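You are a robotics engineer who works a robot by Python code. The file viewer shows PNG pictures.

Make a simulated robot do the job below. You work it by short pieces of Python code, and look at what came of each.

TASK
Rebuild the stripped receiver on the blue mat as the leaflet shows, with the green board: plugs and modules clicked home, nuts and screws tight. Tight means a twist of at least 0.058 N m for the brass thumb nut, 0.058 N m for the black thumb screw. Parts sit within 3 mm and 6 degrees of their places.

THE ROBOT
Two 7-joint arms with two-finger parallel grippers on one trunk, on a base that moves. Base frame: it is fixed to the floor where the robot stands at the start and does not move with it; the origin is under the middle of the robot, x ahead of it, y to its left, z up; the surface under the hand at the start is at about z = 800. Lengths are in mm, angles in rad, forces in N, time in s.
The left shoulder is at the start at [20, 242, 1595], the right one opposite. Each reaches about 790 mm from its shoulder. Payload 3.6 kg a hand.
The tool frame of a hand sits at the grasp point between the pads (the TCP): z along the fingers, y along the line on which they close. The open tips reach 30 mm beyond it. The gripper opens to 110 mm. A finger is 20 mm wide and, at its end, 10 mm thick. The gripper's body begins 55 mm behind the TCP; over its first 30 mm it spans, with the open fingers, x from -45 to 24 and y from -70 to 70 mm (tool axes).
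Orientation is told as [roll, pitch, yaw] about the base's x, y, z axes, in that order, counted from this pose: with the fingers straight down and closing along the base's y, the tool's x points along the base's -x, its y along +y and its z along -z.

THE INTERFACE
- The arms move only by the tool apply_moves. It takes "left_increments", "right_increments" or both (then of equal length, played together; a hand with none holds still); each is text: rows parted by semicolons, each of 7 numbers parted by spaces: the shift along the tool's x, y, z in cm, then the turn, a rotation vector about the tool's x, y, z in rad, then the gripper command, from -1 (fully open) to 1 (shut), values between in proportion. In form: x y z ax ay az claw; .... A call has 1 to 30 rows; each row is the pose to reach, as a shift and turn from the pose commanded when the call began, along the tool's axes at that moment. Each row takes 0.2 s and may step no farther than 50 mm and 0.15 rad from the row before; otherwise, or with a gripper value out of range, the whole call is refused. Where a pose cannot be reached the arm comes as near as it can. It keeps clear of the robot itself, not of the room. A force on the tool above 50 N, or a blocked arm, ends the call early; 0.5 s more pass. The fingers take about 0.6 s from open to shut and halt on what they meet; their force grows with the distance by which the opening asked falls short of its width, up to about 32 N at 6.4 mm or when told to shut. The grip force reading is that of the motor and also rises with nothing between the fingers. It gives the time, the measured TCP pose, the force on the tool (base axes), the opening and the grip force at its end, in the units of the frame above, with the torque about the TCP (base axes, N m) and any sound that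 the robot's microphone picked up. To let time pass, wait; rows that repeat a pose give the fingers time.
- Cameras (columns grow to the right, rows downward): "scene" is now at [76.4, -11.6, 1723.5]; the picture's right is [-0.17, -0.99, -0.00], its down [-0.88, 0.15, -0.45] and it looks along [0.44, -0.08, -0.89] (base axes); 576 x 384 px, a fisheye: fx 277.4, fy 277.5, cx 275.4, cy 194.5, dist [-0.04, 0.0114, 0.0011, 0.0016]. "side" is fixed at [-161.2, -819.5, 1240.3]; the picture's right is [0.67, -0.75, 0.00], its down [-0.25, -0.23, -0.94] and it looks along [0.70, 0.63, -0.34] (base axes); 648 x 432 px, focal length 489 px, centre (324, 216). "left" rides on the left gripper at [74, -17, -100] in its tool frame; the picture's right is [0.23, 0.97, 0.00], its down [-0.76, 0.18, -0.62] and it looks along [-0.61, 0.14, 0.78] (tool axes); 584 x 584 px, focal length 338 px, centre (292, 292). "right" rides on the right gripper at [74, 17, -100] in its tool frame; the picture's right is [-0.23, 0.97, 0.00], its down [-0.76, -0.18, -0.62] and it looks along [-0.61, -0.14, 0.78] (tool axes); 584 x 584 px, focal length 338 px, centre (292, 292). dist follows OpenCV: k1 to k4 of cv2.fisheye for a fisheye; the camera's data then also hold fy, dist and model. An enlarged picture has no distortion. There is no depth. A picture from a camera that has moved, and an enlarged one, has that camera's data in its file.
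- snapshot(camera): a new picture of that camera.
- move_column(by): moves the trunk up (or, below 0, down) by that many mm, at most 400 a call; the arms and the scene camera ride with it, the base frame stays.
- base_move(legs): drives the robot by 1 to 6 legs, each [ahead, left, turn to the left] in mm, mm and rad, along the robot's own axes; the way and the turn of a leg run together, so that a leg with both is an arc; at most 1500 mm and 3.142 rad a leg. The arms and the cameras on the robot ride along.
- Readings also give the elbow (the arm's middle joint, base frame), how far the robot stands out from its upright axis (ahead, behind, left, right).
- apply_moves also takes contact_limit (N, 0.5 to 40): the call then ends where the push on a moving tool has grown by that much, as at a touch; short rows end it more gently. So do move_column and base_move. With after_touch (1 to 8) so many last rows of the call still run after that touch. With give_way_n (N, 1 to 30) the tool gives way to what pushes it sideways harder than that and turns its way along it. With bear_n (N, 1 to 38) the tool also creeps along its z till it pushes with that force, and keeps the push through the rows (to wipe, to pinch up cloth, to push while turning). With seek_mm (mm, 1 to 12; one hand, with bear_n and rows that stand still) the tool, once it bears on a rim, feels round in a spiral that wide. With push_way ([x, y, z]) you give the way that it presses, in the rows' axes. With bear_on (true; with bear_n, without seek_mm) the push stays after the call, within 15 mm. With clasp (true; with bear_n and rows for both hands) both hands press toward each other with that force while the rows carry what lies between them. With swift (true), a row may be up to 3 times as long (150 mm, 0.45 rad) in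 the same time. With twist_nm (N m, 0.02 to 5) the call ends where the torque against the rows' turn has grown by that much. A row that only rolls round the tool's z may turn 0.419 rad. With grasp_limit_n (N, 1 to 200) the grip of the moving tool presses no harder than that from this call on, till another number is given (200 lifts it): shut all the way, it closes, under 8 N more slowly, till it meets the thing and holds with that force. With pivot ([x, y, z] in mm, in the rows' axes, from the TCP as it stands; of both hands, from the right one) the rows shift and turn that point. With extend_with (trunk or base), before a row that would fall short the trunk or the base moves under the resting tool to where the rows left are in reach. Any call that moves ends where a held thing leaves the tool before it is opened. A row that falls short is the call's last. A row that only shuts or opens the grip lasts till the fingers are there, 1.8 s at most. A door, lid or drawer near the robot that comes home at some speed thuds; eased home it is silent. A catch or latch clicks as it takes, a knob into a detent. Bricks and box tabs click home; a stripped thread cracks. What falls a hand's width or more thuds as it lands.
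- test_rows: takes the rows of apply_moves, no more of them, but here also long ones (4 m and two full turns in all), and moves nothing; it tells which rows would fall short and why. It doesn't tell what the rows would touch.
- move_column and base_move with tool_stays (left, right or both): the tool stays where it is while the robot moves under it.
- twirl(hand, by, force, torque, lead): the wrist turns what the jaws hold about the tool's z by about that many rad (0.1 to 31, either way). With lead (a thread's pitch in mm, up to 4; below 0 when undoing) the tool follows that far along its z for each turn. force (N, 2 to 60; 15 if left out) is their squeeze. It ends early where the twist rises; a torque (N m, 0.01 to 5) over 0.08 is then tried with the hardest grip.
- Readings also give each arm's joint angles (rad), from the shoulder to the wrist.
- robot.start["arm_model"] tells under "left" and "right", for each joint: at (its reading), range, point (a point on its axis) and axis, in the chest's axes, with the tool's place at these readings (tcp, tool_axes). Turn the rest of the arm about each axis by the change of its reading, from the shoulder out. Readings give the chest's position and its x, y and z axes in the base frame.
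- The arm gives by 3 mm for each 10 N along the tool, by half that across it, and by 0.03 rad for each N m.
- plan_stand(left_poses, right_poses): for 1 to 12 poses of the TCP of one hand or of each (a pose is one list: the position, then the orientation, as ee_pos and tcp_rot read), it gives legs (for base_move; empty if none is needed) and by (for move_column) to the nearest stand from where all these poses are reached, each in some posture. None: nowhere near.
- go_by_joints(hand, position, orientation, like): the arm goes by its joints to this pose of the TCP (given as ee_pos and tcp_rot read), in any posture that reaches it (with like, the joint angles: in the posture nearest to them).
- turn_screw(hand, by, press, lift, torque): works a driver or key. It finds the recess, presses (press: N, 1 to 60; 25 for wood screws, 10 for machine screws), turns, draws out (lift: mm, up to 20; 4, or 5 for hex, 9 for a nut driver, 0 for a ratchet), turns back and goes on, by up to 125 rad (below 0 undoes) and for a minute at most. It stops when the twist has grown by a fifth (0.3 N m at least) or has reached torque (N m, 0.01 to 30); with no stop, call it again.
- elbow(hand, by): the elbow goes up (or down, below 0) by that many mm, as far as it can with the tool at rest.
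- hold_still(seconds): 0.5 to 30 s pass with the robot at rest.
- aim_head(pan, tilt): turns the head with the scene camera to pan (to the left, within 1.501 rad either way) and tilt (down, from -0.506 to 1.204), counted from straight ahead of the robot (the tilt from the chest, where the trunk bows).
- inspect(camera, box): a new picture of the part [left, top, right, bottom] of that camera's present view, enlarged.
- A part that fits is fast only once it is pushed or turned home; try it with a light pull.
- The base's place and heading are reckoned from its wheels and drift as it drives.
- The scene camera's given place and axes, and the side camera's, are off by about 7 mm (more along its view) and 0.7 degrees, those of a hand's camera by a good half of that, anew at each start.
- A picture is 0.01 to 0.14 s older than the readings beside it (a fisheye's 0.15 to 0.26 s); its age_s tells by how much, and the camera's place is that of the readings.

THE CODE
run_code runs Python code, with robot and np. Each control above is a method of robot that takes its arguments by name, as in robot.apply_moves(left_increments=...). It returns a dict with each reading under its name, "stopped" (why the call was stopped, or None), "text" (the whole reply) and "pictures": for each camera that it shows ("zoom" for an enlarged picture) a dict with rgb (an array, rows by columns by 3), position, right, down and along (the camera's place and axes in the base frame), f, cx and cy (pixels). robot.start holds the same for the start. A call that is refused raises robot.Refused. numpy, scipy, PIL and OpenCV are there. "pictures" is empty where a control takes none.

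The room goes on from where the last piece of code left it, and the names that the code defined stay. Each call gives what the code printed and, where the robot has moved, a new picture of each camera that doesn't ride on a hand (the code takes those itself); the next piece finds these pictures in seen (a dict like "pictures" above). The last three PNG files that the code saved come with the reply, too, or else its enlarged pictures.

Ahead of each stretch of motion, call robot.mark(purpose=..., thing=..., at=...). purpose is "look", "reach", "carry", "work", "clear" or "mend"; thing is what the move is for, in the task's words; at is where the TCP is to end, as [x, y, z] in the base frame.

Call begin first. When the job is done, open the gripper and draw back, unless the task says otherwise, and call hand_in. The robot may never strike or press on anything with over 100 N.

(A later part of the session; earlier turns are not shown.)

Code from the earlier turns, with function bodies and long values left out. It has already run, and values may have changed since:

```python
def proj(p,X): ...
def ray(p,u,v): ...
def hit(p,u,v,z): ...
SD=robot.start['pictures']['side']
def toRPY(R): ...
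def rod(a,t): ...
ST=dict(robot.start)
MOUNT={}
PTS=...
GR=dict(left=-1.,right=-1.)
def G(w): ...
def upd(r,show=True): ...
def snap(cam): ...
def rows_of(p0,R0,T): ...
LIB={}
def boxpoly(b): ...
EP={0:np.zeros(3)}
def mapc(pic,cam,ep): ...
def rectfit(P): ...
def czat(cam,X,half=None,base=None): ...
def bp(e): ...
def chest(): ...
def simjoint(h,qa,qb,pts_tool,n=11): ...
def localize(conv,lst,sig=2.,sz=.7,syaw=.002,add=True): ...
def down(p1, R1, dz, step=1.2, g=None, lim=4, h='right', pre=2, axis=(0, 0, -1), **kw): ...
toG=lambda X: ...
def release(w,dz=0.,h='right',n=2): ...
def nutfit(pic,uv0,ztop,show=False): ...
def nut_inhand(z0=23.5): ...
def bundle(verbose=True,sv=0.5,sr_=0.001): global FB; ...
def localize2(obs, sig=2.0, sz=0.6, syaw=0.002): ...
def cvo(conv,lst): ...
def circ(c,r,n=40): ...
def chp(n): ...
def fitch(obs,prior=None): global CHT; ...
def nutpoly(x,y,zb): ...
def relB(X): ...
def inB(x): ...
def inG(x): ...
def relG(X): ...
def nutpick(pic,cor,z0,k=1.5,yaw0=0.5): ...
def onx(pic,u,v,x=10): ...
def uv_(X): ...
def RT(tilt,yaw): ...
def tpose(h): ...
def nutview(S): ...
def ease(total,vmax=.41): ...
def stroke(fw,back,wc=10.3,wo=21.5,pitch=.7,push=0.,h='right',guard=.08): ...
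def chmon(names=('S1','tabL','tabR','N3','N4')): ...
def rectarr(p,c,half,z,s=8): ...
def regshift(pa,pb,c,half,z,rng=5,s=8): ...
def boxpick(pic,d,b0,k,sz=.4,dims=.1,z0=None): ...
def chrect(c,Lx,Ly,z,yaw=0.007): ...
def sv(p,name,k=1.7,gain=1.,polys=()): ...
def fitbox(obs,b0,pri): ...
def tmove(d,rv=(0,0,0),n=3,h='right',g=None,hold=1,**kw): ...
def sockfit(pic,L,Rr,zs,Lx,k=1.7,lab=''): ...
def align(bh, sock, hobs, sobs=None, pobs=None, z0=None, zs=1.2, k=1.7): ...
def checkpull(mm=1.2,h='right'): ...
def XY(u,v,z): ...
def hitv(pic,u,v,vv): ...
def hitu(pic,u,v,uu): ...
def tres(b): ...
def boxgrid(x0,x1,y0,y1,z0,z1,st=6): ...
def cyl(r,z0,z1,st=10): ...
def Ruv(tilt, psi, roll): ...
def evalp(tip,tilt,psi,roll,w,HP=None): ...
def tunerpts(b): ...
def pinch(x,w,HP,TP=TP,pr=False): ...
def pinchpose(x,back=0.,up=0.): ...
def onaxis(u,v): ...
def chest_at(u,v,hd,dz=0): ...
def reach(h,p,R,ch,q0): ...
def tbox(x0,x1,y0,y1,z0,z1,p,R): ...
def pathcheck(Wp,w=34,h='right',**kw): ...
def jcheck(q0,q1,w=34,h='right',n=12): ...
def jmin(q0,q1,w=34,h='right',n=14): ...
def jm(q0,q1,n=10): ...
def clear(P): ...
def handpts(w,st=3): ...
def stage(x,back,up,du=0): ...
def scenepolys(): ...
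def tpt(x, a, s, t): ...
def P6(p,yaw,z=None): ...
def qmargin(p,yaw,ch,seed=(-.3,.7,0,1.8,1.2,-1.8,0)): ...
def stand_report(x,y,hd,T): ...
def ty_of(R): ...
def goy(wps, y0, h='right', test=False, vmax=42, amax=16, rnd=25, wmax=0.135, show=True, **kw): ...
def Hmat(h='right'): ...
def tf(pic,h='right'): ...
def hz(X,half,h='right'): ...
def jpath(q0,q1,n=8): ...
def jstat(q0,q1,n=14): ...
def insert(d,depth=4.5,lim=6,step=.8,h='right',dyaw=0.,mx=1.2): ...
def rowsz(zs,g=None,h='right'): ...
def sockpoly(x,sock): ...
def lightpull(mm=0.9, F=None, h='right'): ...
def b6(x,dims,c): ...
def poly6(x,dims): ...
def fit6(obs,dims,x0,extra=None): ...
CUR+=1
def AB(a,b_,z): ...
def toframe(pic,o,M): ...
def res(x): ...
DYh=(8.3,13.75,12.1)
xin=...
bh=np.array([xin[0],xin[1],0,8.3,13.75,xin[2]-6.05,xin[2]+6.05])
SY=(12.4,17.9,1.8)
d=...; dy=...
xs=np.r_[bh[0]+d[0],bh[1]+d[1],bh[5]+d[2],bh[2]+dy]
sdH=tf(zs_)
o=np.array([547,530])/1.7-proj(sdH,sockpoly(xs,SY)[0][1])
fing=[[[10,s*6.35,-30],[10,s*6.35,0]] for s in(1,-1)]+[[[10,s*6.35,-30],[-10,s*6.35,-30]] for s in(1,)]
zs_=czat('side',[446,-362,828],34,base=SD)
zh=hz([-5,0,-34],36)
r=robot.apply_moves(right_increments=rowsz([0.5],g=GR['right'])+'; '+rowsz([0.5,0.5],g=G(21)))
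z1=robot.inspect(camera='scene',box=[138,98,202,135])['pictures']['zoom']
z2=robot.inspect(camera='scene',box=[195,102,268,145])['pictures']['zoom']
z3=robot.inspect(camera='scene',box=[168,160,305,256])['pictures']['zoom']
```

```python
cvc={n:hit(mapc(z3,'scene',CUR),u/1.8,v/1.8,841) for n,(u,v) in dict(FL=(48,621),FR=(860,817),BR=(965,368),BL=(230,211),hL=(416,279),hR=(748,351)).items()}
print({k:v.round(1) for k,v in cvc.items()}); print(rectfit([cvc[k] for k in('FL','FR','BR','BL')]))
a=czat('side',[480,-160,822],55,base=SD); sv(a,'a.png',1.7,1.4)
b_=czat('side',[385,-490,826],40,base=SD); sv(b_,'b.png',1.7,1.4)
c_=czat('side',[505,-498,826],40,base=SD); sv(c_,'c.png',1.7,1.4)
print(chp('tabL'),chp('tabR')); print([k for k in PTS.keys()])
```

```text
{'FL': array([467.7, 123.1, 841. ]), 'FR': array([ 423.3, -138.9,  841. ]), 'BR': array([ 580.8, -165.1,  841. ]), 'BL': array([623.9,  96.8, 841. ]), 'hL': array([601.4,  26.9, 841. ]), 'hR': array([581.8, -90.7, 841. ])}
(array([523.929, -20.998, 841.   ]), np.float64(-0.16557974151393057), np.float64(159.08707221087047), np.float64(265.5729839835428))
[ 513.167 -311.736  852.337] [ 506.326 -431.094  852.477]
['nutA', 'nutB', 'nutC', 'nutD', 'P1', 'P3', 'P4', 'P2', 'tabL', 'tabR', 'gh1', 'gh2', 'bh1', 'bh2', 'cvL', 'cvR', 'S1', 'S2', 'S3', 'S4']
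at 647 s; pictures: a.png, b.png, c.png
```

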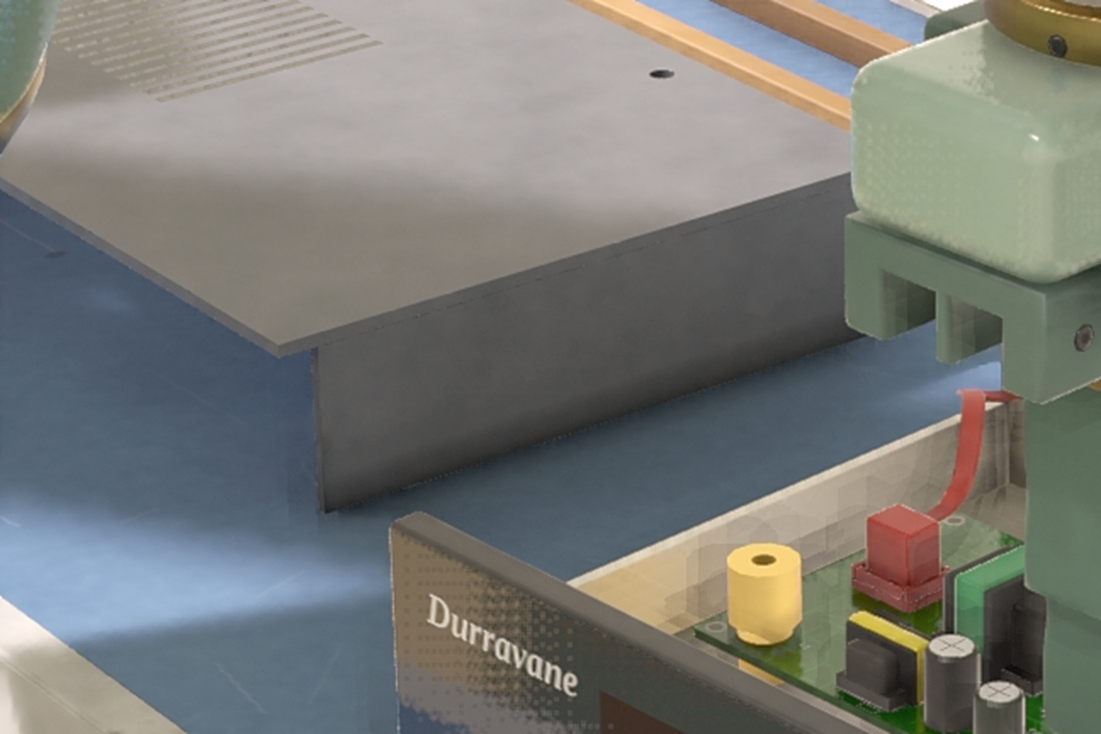

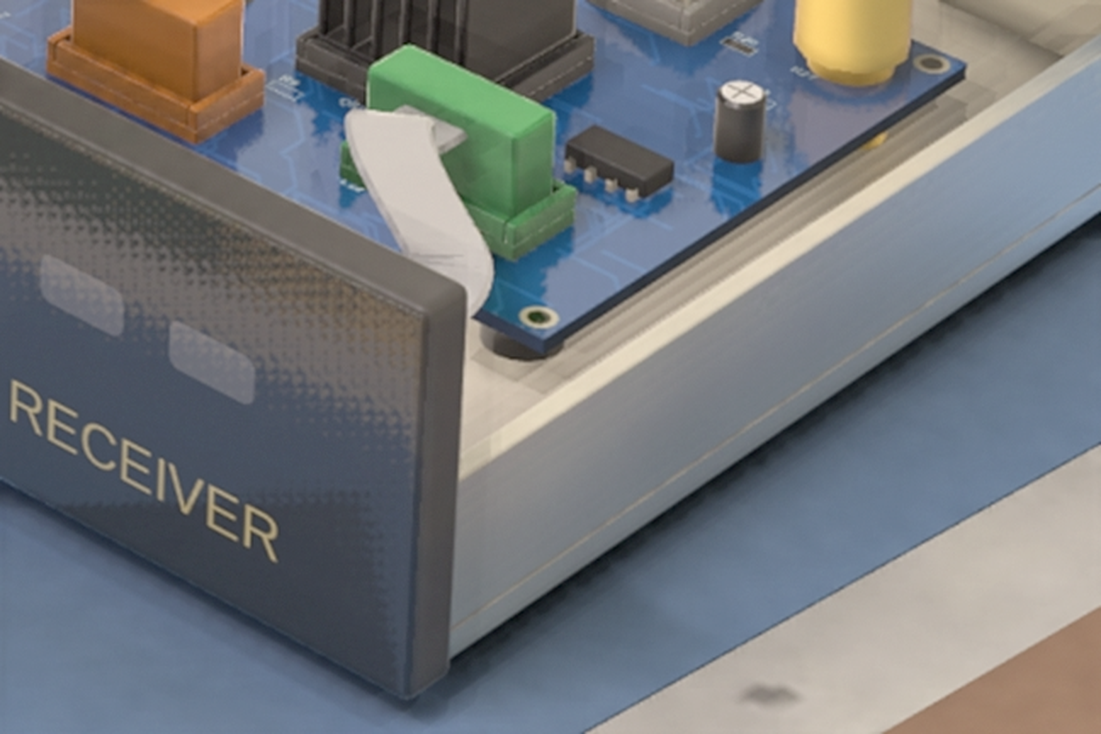

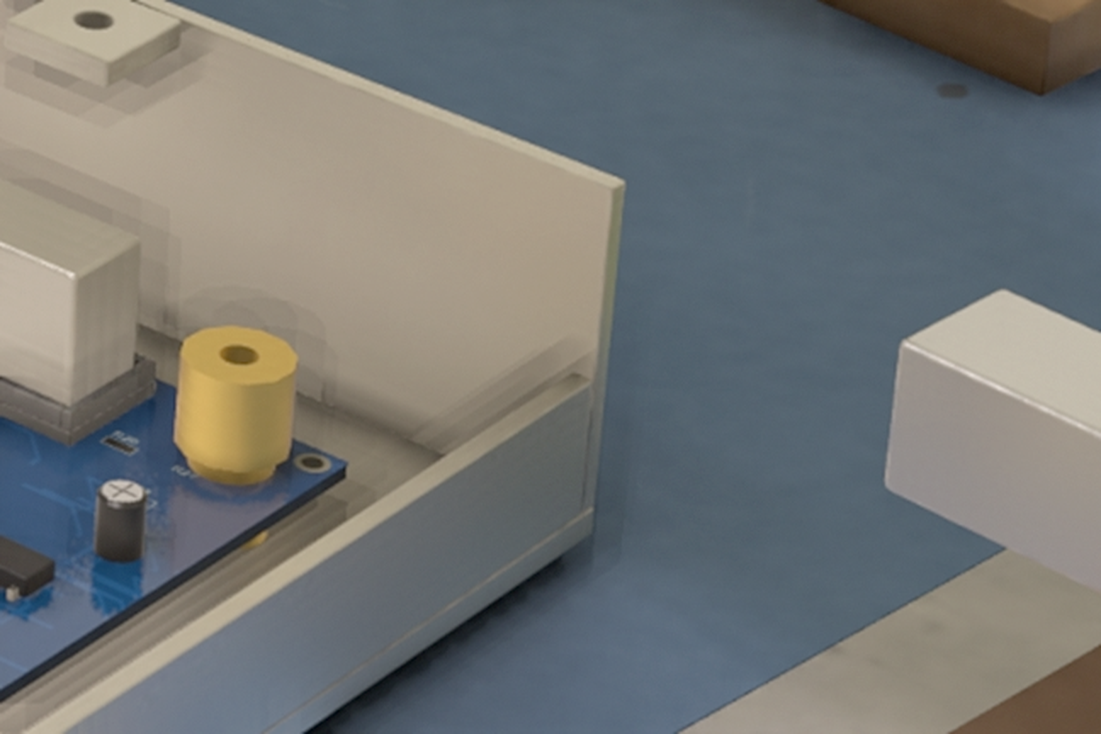

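```python
k=1.7
def H_(pic,u,v,z): return hit(pic,u/k,v/k,z)
Rc_=rod([0,0,1],-0.1655)
cFR=H_(a,277,346,841); print('cover FR',cFR.round(1),'hole R',H_(a,662,74,841).round(1))
for n,X in (('skirt foot',H_(a,325,513,800.7)),('skirt foot mid',H_(a,700,387,800.7)),('top edge',H_(a,700,219,841)),('hole R',H_(a,662,74,841)),('front edge',H_(a,100,238,841))): print(n,(Rc_.T@(X-cFR)).round(1))
for n in('hL','hR','FL','BR','BL'): print('scene',n,(Rc_.T@(cvc[n]-cvc['FR'])).round(1))
Rh=rod([0,0,1],-0.057); tR=H_(c_,94,20,852.4); print('tabR',tR.round(1))
for n,X in (('rear wall outer',H_(c_,624,182,852.4)),('rear wall inner',H_(c_,612,190,852.4)),('rear edge',H_(c_,300,47,852.4)),('panel top front',H_(b_,428,314,852.4)),('panel top rear',H_(b_,467,290,852.4)),('panel top front edge',H_(b_,100,140,852.4)),('panel top rear edge',H_(b_,100,103,852.4)),('panel left rear',H_(a,420,511,852.4)),('panel left front',H_(a,390,524,852.4))): print(n,(Rh.T@(X-tR)).round(1))
def hitpl(pic,u,v,P0,n):
    o,d=ray(pic,u/k,v/k); return o+d*((P0-o)@n)/(d@n)
rw=H_(c_,624,182,852.4)
for n,(u,v) in (('side wall top rear',(590,385)),('bottom rear',(592,533))): print(n,hitpl(c_,u,v,rw,Rh[:,1]).round(1))
for n,(u,v) in (('side wall top front',(470,478)),('bottom',(452,660))): print(n,hitpl(b_,u,v,rw,Rh[:,1]).round(1))
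for n,(u,v) in (('plate under',(279,358)),('skirt top',(317,349)),('skirt foot',(325,513))): X=hitpl(a,u,v,cFR,Rc_[:,1]); print(n,X.round(1),(Rc_.T@(X-cFR)).round(1))
```

```text
cover FR [ 422.2 -140.9  841. ] hole R [581.6 -93.4 841. ]
skirt foot [  9.5   0.4 -40.3]
skirt foot mid [105.5   0.9 -40.3]
top edge [104.8  -1.2   0. ]
hole R [149.4  73.1   0. ]
front edge [ 0.6 71.   0. ]
scene hL [148.3 192.8   0. ]
scene hR [148.4  73.6   0. ]
scene FL [  0.6 265.7   0. ]
scene BR [159.7   0.1   0. ]
scene BL [159.1 265.5   0. ]
tabR [ 503.3 -433.8  852.4]
rear wall outer [  9.8 -69.8   0. ]
rear wall inner [  7.  -69.9   0. ]
rear edge [ 11.9 -22.5   0. ]
panel top front [-149.   -70.5    0. ]
panel top rear [-142.6  -70.6    0. ]
panel top front edge [-147.   -24.3    0. ]
panel top rear edge [-141.2  -19.4    0. ]
panel left rear [-140.   191.7    0. ]
panel left front [-147.2  191.5    0. ]
side wall top rear [ 505.6 -503.8  826.2]
bottom rear [ 509.5 -504.   803.9]
side wall top front [ 360.4 -495.5  827.3]
bottom [ 358.9 -495.5  805.1]
plate under [ 422.5 -141.   838.3] [ 0.3  0.  -2.7]
skirt top [ 431.3 -142.5  837.7] [ 9.3 -0.  -3.3]
skirt foot [ 431.3 -142.4  800.9] [  9.2  -0.  -40.1]
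at 647 s; pictures: none, as the robot has not moved
```

```python
print(tpose('left')[0].round(1),toRPY(tpose('left')[1]).round(3),ST['left_ee_pos'],ST['left_tcp_rot'],ST['left_joint angles'],GR)
CVY=-0.1655; cvC=np.array([523.3,-22.3,0])+rod([0,0,1],CVY)@[2,0,0]      # clasp line's middle
tabM=(chp('tabL')+chp('tabR'))/2; CHY=-0.057
chC=tabM*[1,1,0]+rod([0,0,1],CHY)@[-(148.5-79.7-2),0,0]; print(cvC,chC)
def hands(C,yaw,z,gap=0):
    Rz=rod([0,0,1],yaw); R=RT(0,yaw+np.pi/2)
    return {'left':(C+Rz@[0,132.8+10+gap,z],R),'right':(C+Rz@[0,-132.8-10-gap,z],R)}
seq=[hands(cvC,CVY,905,8),hands(cvC,CVY,843,5),hands(cvC,CVY,910),hands((cvC+chC)/2,-.11,912),hands(chC,CHY,912),hands(chC,CHY,856)]
args={}
for h in('left','right'):
    p0,R0=tpose(h); T=[(s[h][0],s[h][1],G(70)) for s in seq]
    if h=='right': T=[(p0+[0,0,48],R0,G(21))]+T
    else: T=[(p0+[60,0,15],R0,G(70))]+T
    args[h+'_increments']=rows_of(p0,R0,T)
print(robot.test_rows(**args)['text'])
for h in('left','right'):
    q=np.array(ST[h+'_joint angles'])
    for s in seq:
        q,e,m,pts=reach(h,s[h][0],s[h][1],chest(),q); print(h,s[h][0].round(),'d',np.linalg.norm(pts[5]-pts[1]).round(),round(e,1),q.round(2),pts[3].round())
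```

```text
[286.9 225.1 889.6] [-0.001  0.     0.636] [287.7, 224.6, 888.7] [-0.002, -0.001, 0.635] [-0.23, 1.295, -0.562, 2.346, 1.143, -1.445, 1.789] {'left': -1.0, 'right': 0.6181818181818182}
[525.273 -22.629   0.   ] [ 443.055 -367.609    0.   ]
left hand would fall short: row 5, 6, 7 (row 5: the arm would meet the robot's body; short by 17.0 mm and 0.0 rad; the last pose is in reach with the trunk moved by -150.0 mm; with extend_with the robot looks for a place from which the rows are in reach)
left [550. 126. 905.] d 449.0 0.0 [ 0.86  0.59 -1.17  1.66  1.54 -1.87  2.71] [ 317.  296. 1119.]
left [550. 123. 843.] d 480.0 0.0 [ 0.41  0.22 -0.51  1.49  1.07 -2.1   2.37] [ 267.  183. 1023.]
left [549. 118. 910.] d 444.0 42.9 [ 0.36 -0.38  0.19  1.68  0.42 -2.4   1.85] [ 288.   19. 1032.]
left [500. -53. 912.] d 428.0 54.0 [ 0.09 -0.38 -0.38  1.76  0.54 -2.49  2.47] [ 216.  -13. 1018.]
left [ 451. -225.  912.] d 478.0 146.7 [ 0.03 -0.38 -0.8   1.51  0.48 -2.39  2.91] [ 195.  -28. 1021.]
left [ 451. -225.  856.] d 508.0 96.3 [ 0.08 -0.38 -0.81  1.33  0.4  -2.11  2.83] [ 209.  -25. 1022.]
right [ 500. -171.  905.] d 370.0 0.0 [ 0.92  0.57 -1.49  2.01  1.49 -1.87  0.86] [ 505. -460. 1122.]
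right [ 501. -168.  843.] d 410.0 0.0 [ 0.61  0.49 -1.27  1.84  1.27 -1.88  0.65] [ 448. -452. 1061.]
right [ 502. -163.  910.] d 373.0 0.0 [ 0.97  0.55 -1.53  2.    1.51 -1.85  0.88] [ 514. -451. 1130.]
right [ 468. -337.  912.] d 287.0 0.0 [ 0.49  1.12 -1.16  2.35  1.32 -1.72  0.48] [ 404. -613. 1162.]
right [ 435. -510.  912.] d 298.0 0.0 [-0.1   1.76 -0.91  2.3   1.03 -0.82 -0.05] [ 362. -666. 1335.]
right [ 435. -510.  856.] d 338.0 0.0 [-0.06  1.56 -0.97  2.15  0.97 -0.86 -0.09] [ 352. -669. 1273.]
at 647 s; pictures: scene, side
```

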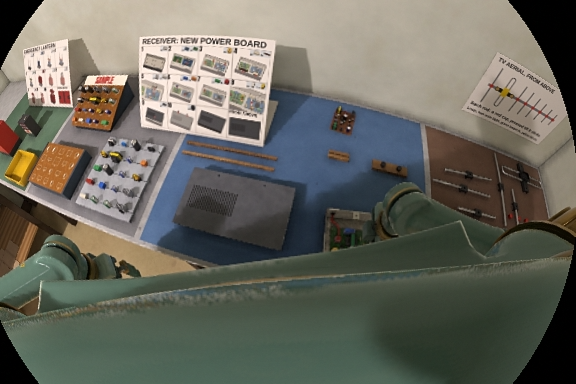

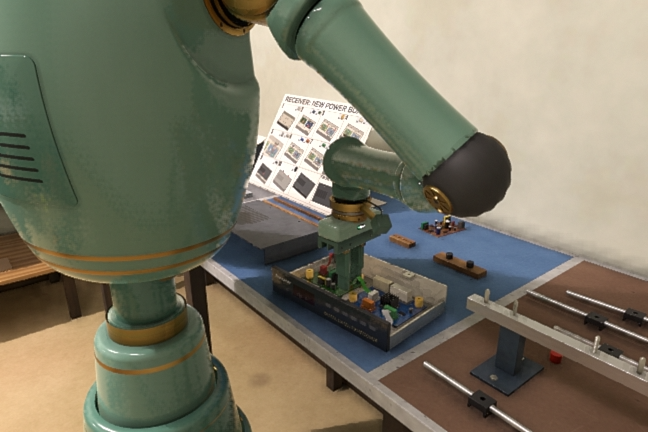

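```python
print(robot.start['stands out'],robot.start['robot x, y, heading'],ST['stands out'])
pl=snap('left'); sv(pl,'a.png',1.7,1.2)
sd=snap('side'); sv(sd,'b.png',1.7,1.4)
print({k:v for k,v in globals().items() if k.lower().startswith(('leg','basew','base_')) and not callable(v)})
```

```text
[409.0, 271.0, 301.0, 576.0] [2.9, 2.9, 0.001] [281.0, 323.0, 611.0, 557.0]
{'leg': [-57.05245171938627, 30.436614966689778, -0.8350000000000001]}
at 647 s; pictures: a.png, b.png
```

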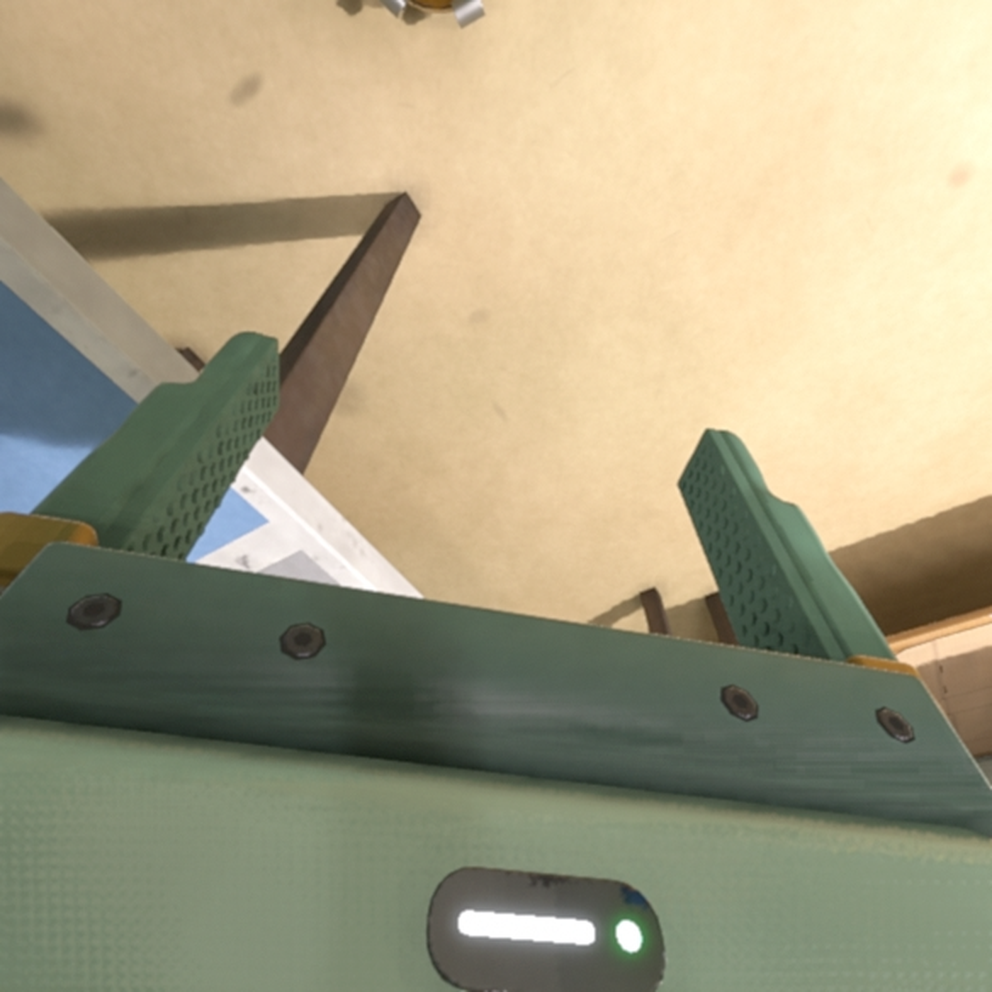

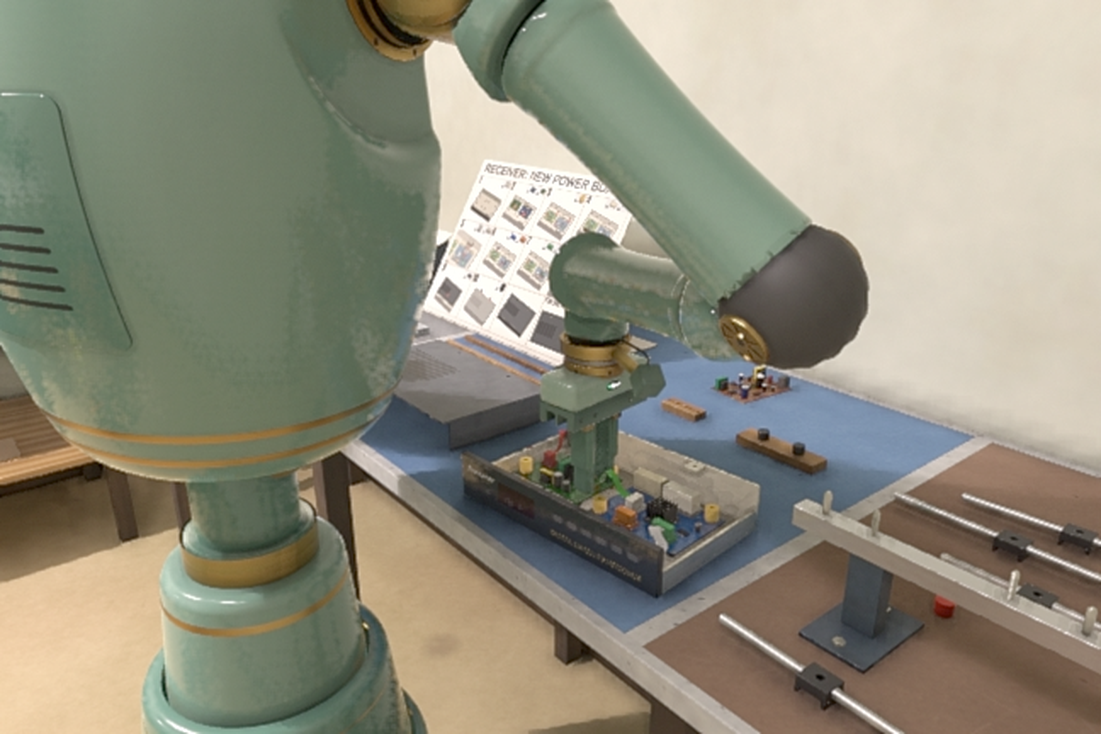

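```python
pm=mapc(pl,'left',CUR); B=np.array(ST['robot x, y, heading'])
for uv in((470,25),(390,18)):
    X=hit(pm,uv[0]/1.7,uv[1]/1.7,60); d=rod([0,0,1],-B[2])@(X-[B[0],B[1],0]); print(d.round(),np.linalg.norm(d[:2]).round())
print('leg',uv_(hit(pm,412/1.7,205/1.7,0)))
def hands(C,yaw,z,gap=0):
    Rz=rod([0,0,1],yaw)
    return {'left':(C+Rz@[0,132.8+10+gap,z],RT(0,yaw-np.pi/2)),'right':(C+Rz@[0,-132.8-10-gap,z],RT(0,yaw+np.pi/2))}
seq=[hands(cvC,CVY,905,8),hands(cvC,CVY,843,5),hands(cvC,CVY,910),hands((cvC+chC)/2,-.11,912),hands(chC,CHY,912),hands(chC,CHY,856)]
ub,vb=uv_(np.r_[B[:2],0])[:2]
for hd in(-0.1,-0.25,-0.4):
    ch=chest_at(ub,vb,hd); print('heading',hd,ch[0].round())
    for h,q in(('left',[.3,.6,-.5,1.8,1.1,-1.8,-.5]),('right',ST['right_joint angles'])):
        q=np.array(q)
        for s in [seq[i] for i in(1,2,4,5)]:
            q,e,m,pts=reach(h,s[h][0],s[h][1],ch,q); rel=lambda X:(rod([0,0,1],-hd)@(X-[B[0],B[1],0])).round()
            print('  ',h,'d',np.linalg.norm(pts[5]-pts[1]).round(),round(e,1),q.round(2),'elbow',rel(pts[3]),'wrist',rel(pts[5]))
```

```text
[149. 243.  60.] 285.0
[202. 158.  60.] 256.0
leg [430.6 303.5   0. ]
heading -0.1 [ 188. -141. 1305.]
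   left d 418.0 0.0 [ 0.52  0.94 -1.04  1.81  1.34 -1.55 -0.39] elbow [ 145.  481. 1127.] wrist [ 352.  302. 1033.]
   left d 377.0 0.0 [ 0.67  1.04 -1.1   1.99  1.51 -1.68 -0.24] elbow [ 155.  500. 1163.] wrist [ 352.  297. 1100.]
   left d 439.0 0.0 [ 1.03  0.06 -1.65  1.71  1.56 -1.88  0.75] elbow [ 297.  234. 1125.] wrist [ 289.  -54. 1102.]
   left d 467.0 0.0 [ 0.6   0.02 -1.3   1.56  1.22 -2.07  0.5 ] elbow [ 205.  223. 1039.] wrist [ 289.  -54. 1046.]
   right d 470.0 0.0 [ 0.47  0.07 -1.03  1.55  1.1  -2.1   0.24] elbow [ 175. -235. 1022.] wrist [ 333.    7. 1033.]
   right d 438.0 0.0 [ 0.99  0.2  -1.53  1.71  1.55 -1.91  0.6 ] elbow [ 288. -273. 1118.] wrist [ 333.   12. 1100.]
   right d 347.0 0.0 [ 0.48  1.24 -0.99  2.11  1.46 -1.53 -0.32] elbow [ 102. -526. 1198.] wrist [ 301. -340. 1102.]
   right d 383.0 0.0 [ 0.4   1.14 -1.02  1.96  1.32 -1.42 -0.4 ] elbow [ 103. -512. 1166.] wrist [ 301. -340. 1046.]
heading -0.25 [ 188. -144. 1305.]
   left d 393.0 0.0 [ 0.36  1.13 -0.98  1.92  1.3  -1.39 -0.32] elbow [ 102.  516. 1160.] wrist [ 303.  352. 1033.]
   left d 349.0 0.0 [ 0.46  1.24 -0.97  2.1   1.45 -1.53 -0.2 ] elbow [ 104.  532. 1196.] wrist [ 304.  347. 1100.]
   left d 413.0 0.0 [ 1.05  0.2  -1.66  1.83  1.55 -1.85  0.88] elbow [ 298.  278. 1130.] wrist [ 294.  -10. 1102.]
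   left d 443.0 0.0 [ 0.67  0.17 -1.37  1.68  1.29 -2.01  0.67] elbow [ 222.  270. 1051.] wrist [ 294.  -10. 1046.]
   right d 495.0 0.0 [ 0.36 -0.16 -0.88  1.41  0.87 -2.13 -0.02] elbow [ 146. -168. 1019.] wrist [ 328.   57. 1033.]
   right d 464.0 24.9 [ 0.19 -0.38 -0.6   1.58  0.68 -2.47 -0.12] elbow [  97. -107. 1026.] wrist [ 329.   54. 1091.]
   right d 374.0 0.0 [ 0.18 -0.23  0.35  2.    0.88 -2.71 -1.06] elbow [ 101. -178. 1003.] wrist [ 349. -291. 1102.]
   right d 407.0 0.0 [ 0.5   0.93 -0.99  1.85  1.36 -1.63 -0.48] elbow [ 139. -474. 1124.] wrist [ 349. -291. 1046.]
heading -0.4 [ 188. -147. 1305.]
   left d 372.0 0.0 [ 0.16  1.32 -0.93  2.01  1.21 -1.17 -0.23] elbow [  68.  541. 1205.] wrist [ 247.  393. 1033.]
   left d 325.0 0.0 [ 0.18  1.47 -0.86  2.2   1.34 -1.26 -0.15] elbow [  66.  553. 1253.] wrist [ 248.  388. 1100.]
   left d 387.0 0.0 [ 1.03  0.34 -1.65  1.95  1.53 -1.86  1.  ] elbow [ 289.  322. 1130.] wrist [ 292.   34. 1102.]
   left d 419.0 0.0 [ 0.67  0.31 -1.38  1.8   1.3  -1.97  0.8 ] elbow [ 220.  314. 1057.] wrist [ 292.   34. 1046.]
   right d 519.0 0.0 [ 0.32 -0.33 -0.84  1.27  0.68 -2.07 -0.23] elbow [ 132. -118. 1030.] wrist [ 316.  105. 1033.]
   right d 489.0 34.9 [ 0.27 -0.38 -0.75  1.44  0.76 -2.42 -0.1 ] elbow [ 118. -104. 1033.] wrist [ 318.   99. 1087.]
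   right d 404.0 0.0 [ 0.79  0.83 -1.15  1.87  1.55 -1.81 -0.41] elbow [ 199. -451. 1140.] wrist [ 388. -235. 1102.]
   right d 435.0 0.0 [ 0.68  0.76 -1.13  1.72  1.4  -1.68 -0.54] elbow [ 189. -435. 1113.] wrist [ 388. -235. 1046.]
at 647 s; pictures: none, as the robot has not moved
```

```python
SHOWL=True
def plan1(h,wps,y0,vmax=42,amax=16,rnd=25,wmax=.135):
    p0,R0=tpose(h); t0,ya=ty_of(R0); ya+=2*np.pi*round((y0-ya)/(2*np.pi)); K=vmax/wmax
    V=[np.r_[p0,K*t0,K*ya,0,GR[h]*15]]
    for p,t,y,g in wps: V.append(np.r_[p,K*t,K*y,0,V[-1][6] if g is None else g*15])
    V=np.array(V); nrm=lambda d:np.maximum.reduce([np.linalg.norm(d[...,:3],axis=-1),np.linalg.norm(d[...,3:6],axis=-1),np.abs(d[...,6])])
    D=[V[0]]
    for i in range(1,len(V)-1):
        a,b_=V[i-1]-V[i],V[i+1]-V[i]; la,lb=max(nrm(a),1e-6),max(nrm(b_),1e-6); r_=min(rnd,la*.5,lb*.5); A,B=V[i]+a*r_/la,V[i]+b_*r_/lb
        for t in np.linspace(0,1,12): D.append((1-t)**2*A+2*t*(1-t)*V[i]+t*t*B)
    D.append(V[-1]); D=np.array(D); S=np.r_[0,np.cumsum(nrm(np.diff(D,axis=0)))]; n=2
    prof=lambda n:np.minimum(vmax,amax*np.minimum(np.arange(n)+.6,n-np.arange(n)-.4))
    while prof(n).sum()<S[-1]: n+=1
    def mk(n):
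        v=prof(n); s=np.cumsum(v)/v.sum()*S[-1]; X=np.array([np.interp(s,S,D[:,j]) for j in range(7)]).T
        T=[(x[:3],RT(x[3]/K,x[4]/K),float(np.clip(x[6]/15,-1,1))) for x in X]; return rows_of(p0,R0,T),T[-1]
    return n,mk
def go2(L,yl,Rr,yr,test=False,kw={},**pk):
    P={'left':plan1('left',L,yl,**pk),'right':plan1('right',Rr,yr,**pk)}; n=max(v[0] for v in P.values()); M={h:P[h][1](n) for h in P}
    a={h+'_increments':M[h][0] for h in P}
    if test: t=robot.test_rows(**a)['text']; print(n,'rows:',t); return 'every row is in reach' in t
    r=robot.apply_moves(**a,**kw)
    for h in P: GR[h]=M[h][1][2]
    upd(r); return r
hv=hands(cvC,CVY,888,8); p,R=tpose('right')
L=[([400,190,910],0,-0.5,G(70)),(hv['left'][0],0,CVY-np.pi/2,G(70))]
Rr=[([p[0],p[1],900],0,1.51,None),([470,-260,902],0,1.45,G(70)),(hv['right'][0],0,CVY+np.pi/2,G(70))]
if go2(L,0.635,Rr,1.51,test=True,rnd=18):
    robot.mark(purpose='reach',thing='cover',at=list(hv['right'][0]))
    r=go2(L,0.635,Rr,1.51,rnd=18)
    r=robot.base_move(legs=[[0,0,-0.38]],tool_stays='both'); CUR+=1; EP[CUR]=np.zeros(3); upd(r)
    print(ST['robot x, y, heading'],ST['chest position'],ST['right_elbow'],ST['left_elbow'])
    sv(snap('right'),'a.png',1.7,1.3); sv(snap('left'),'b.png',1.7,1.3)
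```

```text
20 rows: every row is in reach
t 651.7 stop=None
 l p[550.4, 125.1, 888.1] r[-0.004, -0.003, -1.735] F[-0.7, -0.3, -0.4] T[0.02, -0.01, -0.03] w70.0 g0.0 q[ 0.67  0.49 -0.91  1.62  1.44 -2.03 -0.49]
 r p[501.8, -170.9, 890.8] r[0.005, -0.004, 1.407] F[0.0, 0.8, 0.4] T[0.03, 0.02, 0.04] w69.3 g0.1 q[ 0.41  0.4  -0.93  1.98  1.39 -2.31  0.72]
left joints allow a turn about the tool's z of: [2.443, -3.84] | right joints allow a turn about the tool's z of: [2.618, -3.84]
t 655.5 stop=None
 l p[549.9, 127.4, 888.9] r[0.003, 0.0, -1.733] F[0.0, -0.5, 0.0] T[0.02, 0.0, -0.03] w70.0 g0.2 q[ 0.31  1.   -0.71  1.98  1.44 -1.76 -0.32]
 r p[499.4, -170.5, 890.6] r[0.0, -0.003, 1.41] F[-0.1, 0.2, 0.9] T[-0.01, -0.02, 0.0] w69.3 g0.0 q[ 0.56  0.06 -1.09  1.66  1.32 -2.29  0.44]
[170.6, -145.3, -0.148] [191.7, -147.6, 1303.1] [337.0, -404.6, 1035.1] [348.7, 328.8, 1129.9]
at 655 s; pictures: scene, side, a.png, b.png
```

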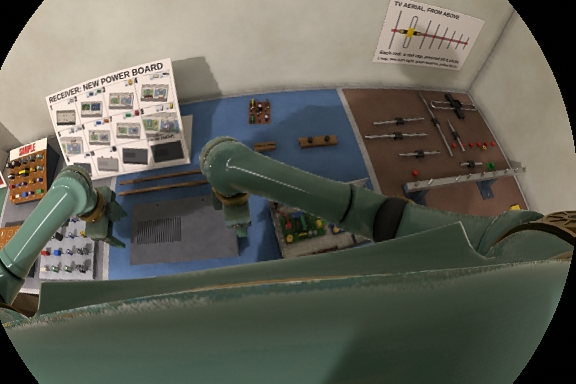

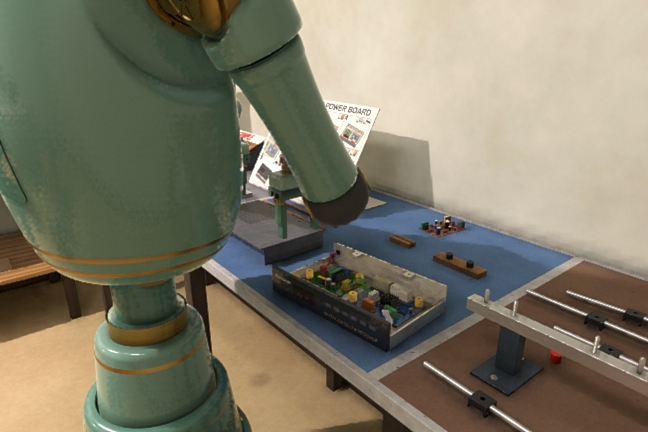

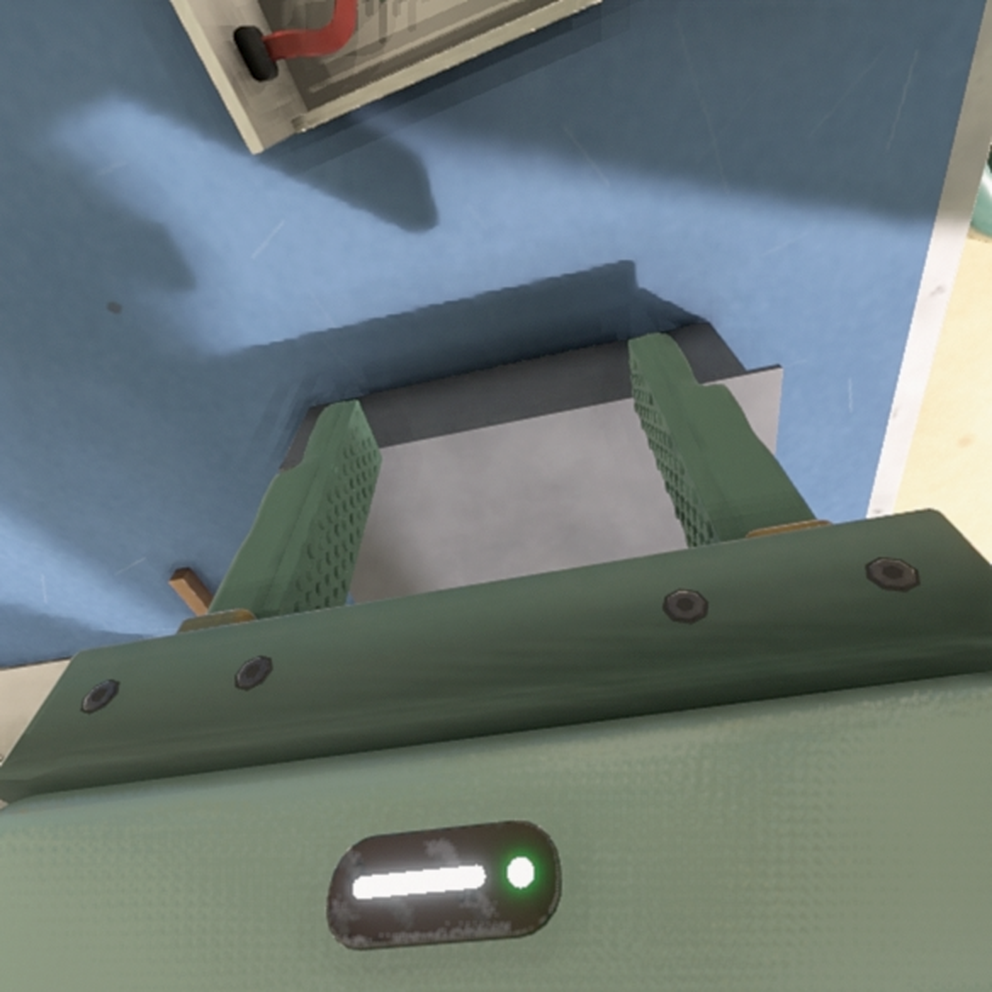

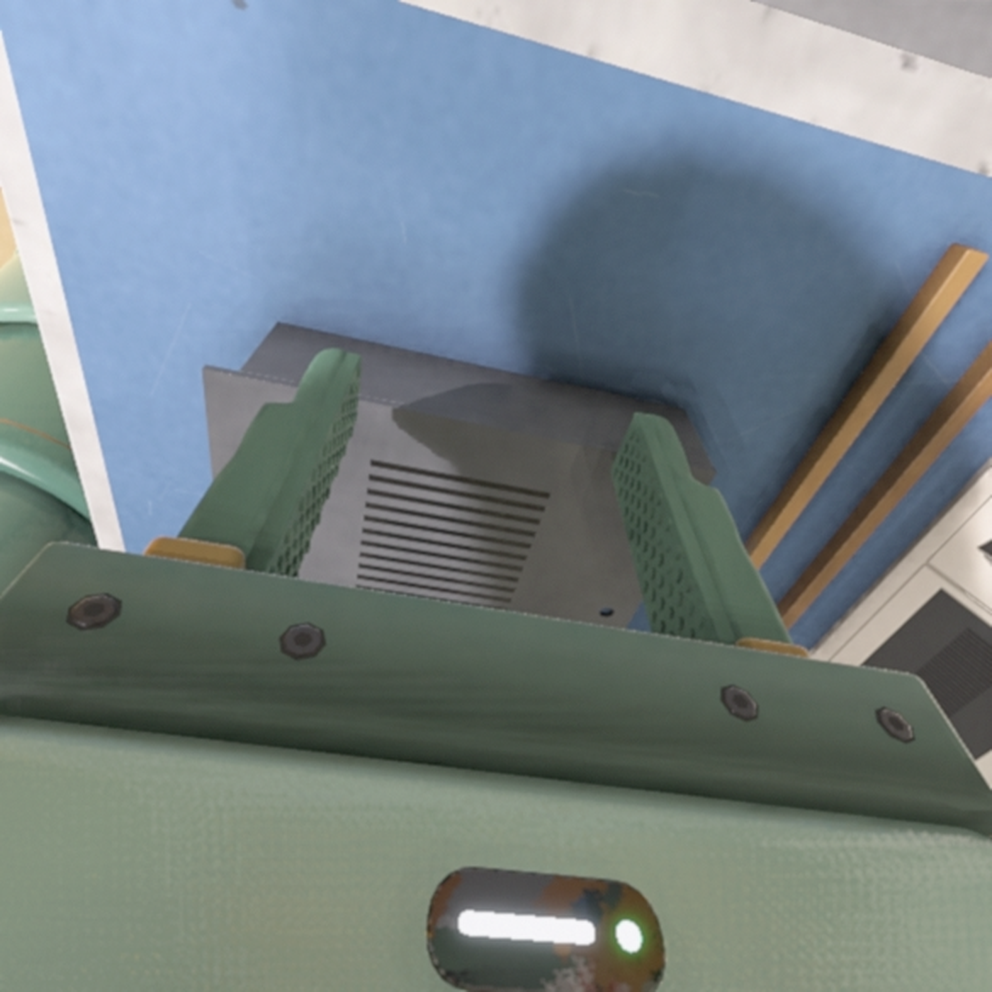

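```python
TILT=0
pr=tf(mapc(snap('right'),'right',CUR),'right'); pl=tf(mapc(snap('left'),'left',CUR),'left')
for h,pic,top,foot in(('right',pr,((780,369),(382,447),(630,398)),((708,322),(312,407),(500,366))),('left',pl,((203,369),(360,401),(620,453)),((279,322),(683,409),(500,370)))):
    z0=tpose(h)[0][2]; print(h,tpose(h)[0].round(1),ST[h+'_ee_pos'])
    print('  top',[hit(pic,u/1.7,v/1.7,841-z0).round(1) for u,v in top]); print('  foot',[hit(pic,u/1.7,v/1.7,800.7-z0).round(1) for u,v in foot])
zs_=czat('side',[450,-375,826],75,base=SD); sv(zs_,'a.png',1.7,1.3)
z3=robot.inspect(camera='scene',box=[262,172,382,262])['pictures']['zoom']; sv(z3,'b.png',1.7,1.3)
print(MOUNT['left'][0],MOUNT['right'][0])
```

```text
right [ 501.  -170.6  890.2] [499.4, -170.5, 890.6]
  top [array([-18.1, -80.7, -49.2]), array([-16.8,  41.7, -49.2]), array([-17.5, -37.2, -49.2])]
  foot [array([-17.9, -71.8, -89.5]), array([-17.2,  76.5, -89.5]), array([-17.3,   2.5, -89.5])]
left [550.  125.8 889.1] [549.9, 127.4, 888.9]
  top [array([-13.6,  83.5, -48.1]), array([-13.8,  39.2, -48.1]), array([-13.7, -41.7, -48.1])]
  foot [array([-13.8,  74.4, -88.4]), array([-13.8, -73.7, -88.4]), array([-14. ,  -3.1, -88.4])]
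[  74.   -17.3 -100. ] [  74.    17.3 -100. ]
at 655 s; pictures: a.png, b.png
```

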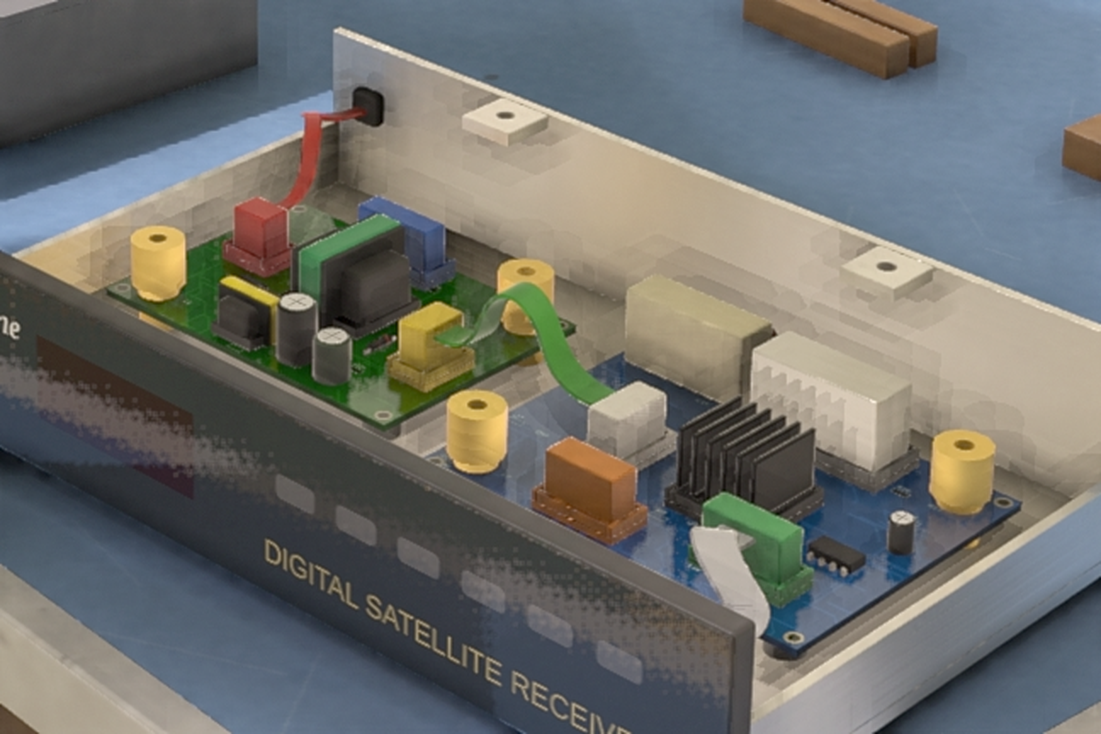

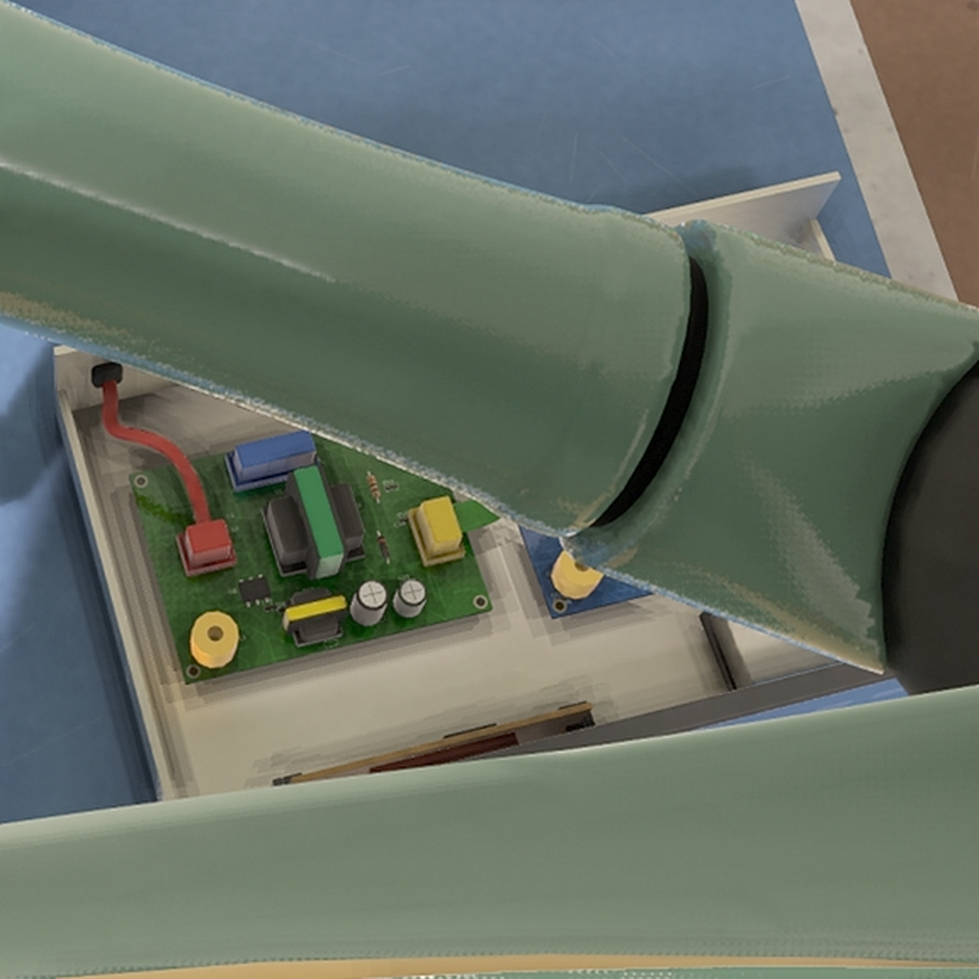

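```python
for h in('right','left'):
    w=ST[h+'_gripper_width']/2
    z=hz([5,0,-32],150,h); LIB['cv_'+h]=z
    sv(z,{'right':'a.png','left':'b.png'}[h],1.7,1.3,[[[10,s*w,0],[10,s*w,-30],[-10,s*w,-30],[-10,s*w,0]] for s in(1,-1)])
```

```text
at 655 s; pictures: a.png, b.png
```

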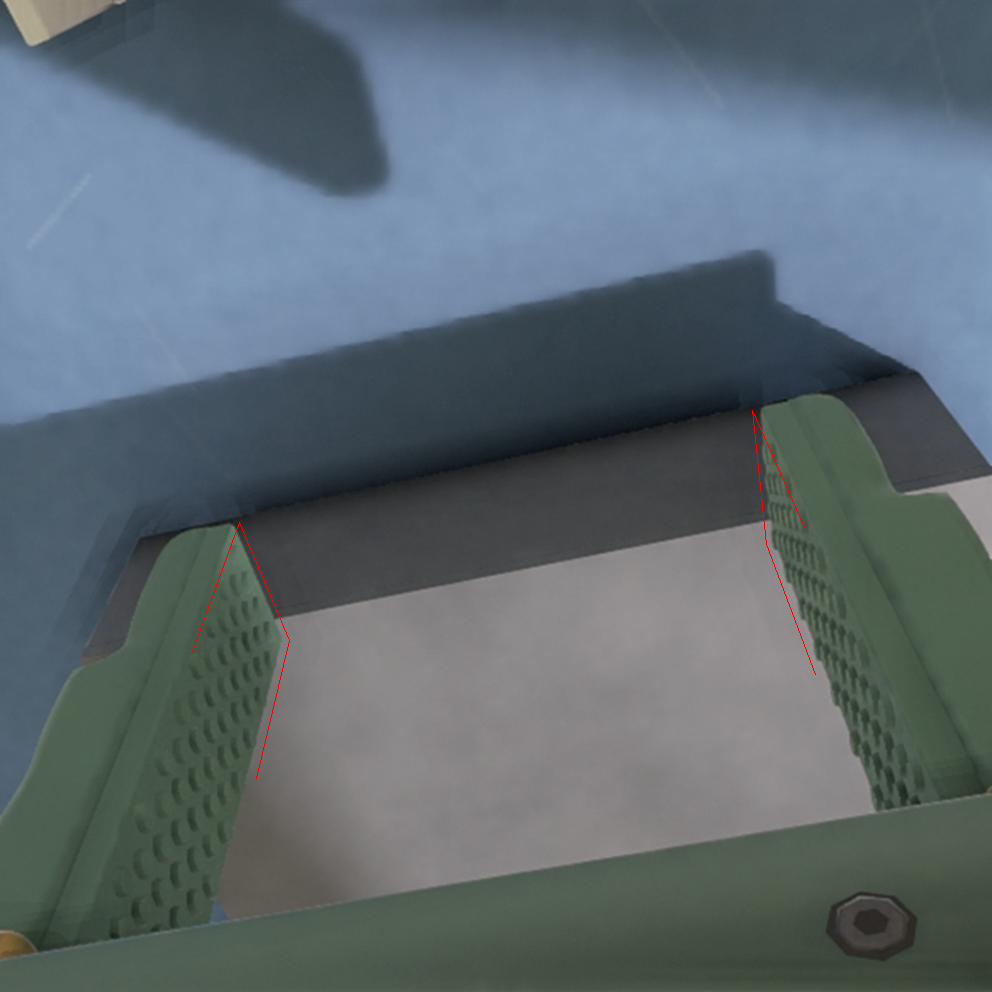

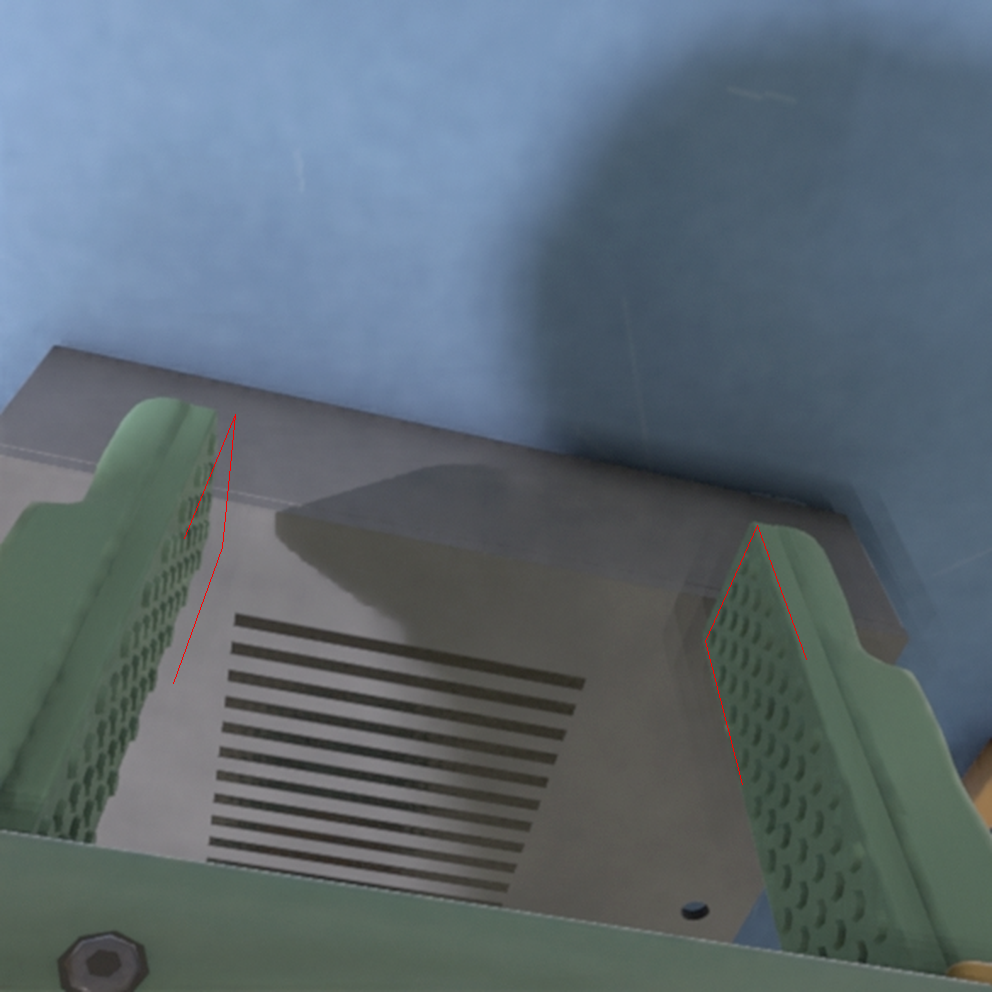

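```python
g=G(70); prof=((.1,5),(.3,16),(.6,29),(.9,40),(1,45),(1,45))
rr='; '.join('%.4f 0 %.4f 0 0 %.4f %.4f'%(-.6*a,(z*46/45)/10,0.005*a,g) for a,z in prof)
ll='; '.join('%.4f %.4f %.4f 0 0 0 %.4f'%(-.2*a,-.15*a,z/10,g) for a,z in prof)
robot.mark(purpose='reach',thing='cover',at=[501,-164.5,844])
r=robot.apply_moves(left_increments=ll,right_increments=rr); upd(r)
sv(hz([-10,0,-25],150,'right'),'a.png',1.7,1.3); sv(hz([-10,0,-25],150,'left'),'b.png',1.7,1.3)
```

```text
t 656.9 stop=None
 l p[548.3, 124.6, 843.4] r[0.003, 0.0, -1.733] F[0.9, -0.6, 0.0] T[-0.01, 0.01, 0.01] w70.0 g0.1 q[ 0.27  0.92 -0.74  1.86  1.31 -1.65 -0.42]
 r p[500.8, -163.2, 844.7] r[0.0, -0.003, 1.41] F[0.3, 0.0, 0.8] T[0.04, -0.01, 0.0] w69.3 g0.0 q[ 0.54  0.05 -1.13  1.52  1.15 -2.06  0.28]
left joints allow a turn about the tool's z of: [2.618, -4.014] | right joints allow a turn about the tool's z of: [1.396, -3.316]
at 657 s; pictures: scene, side, a.png, b.png
```

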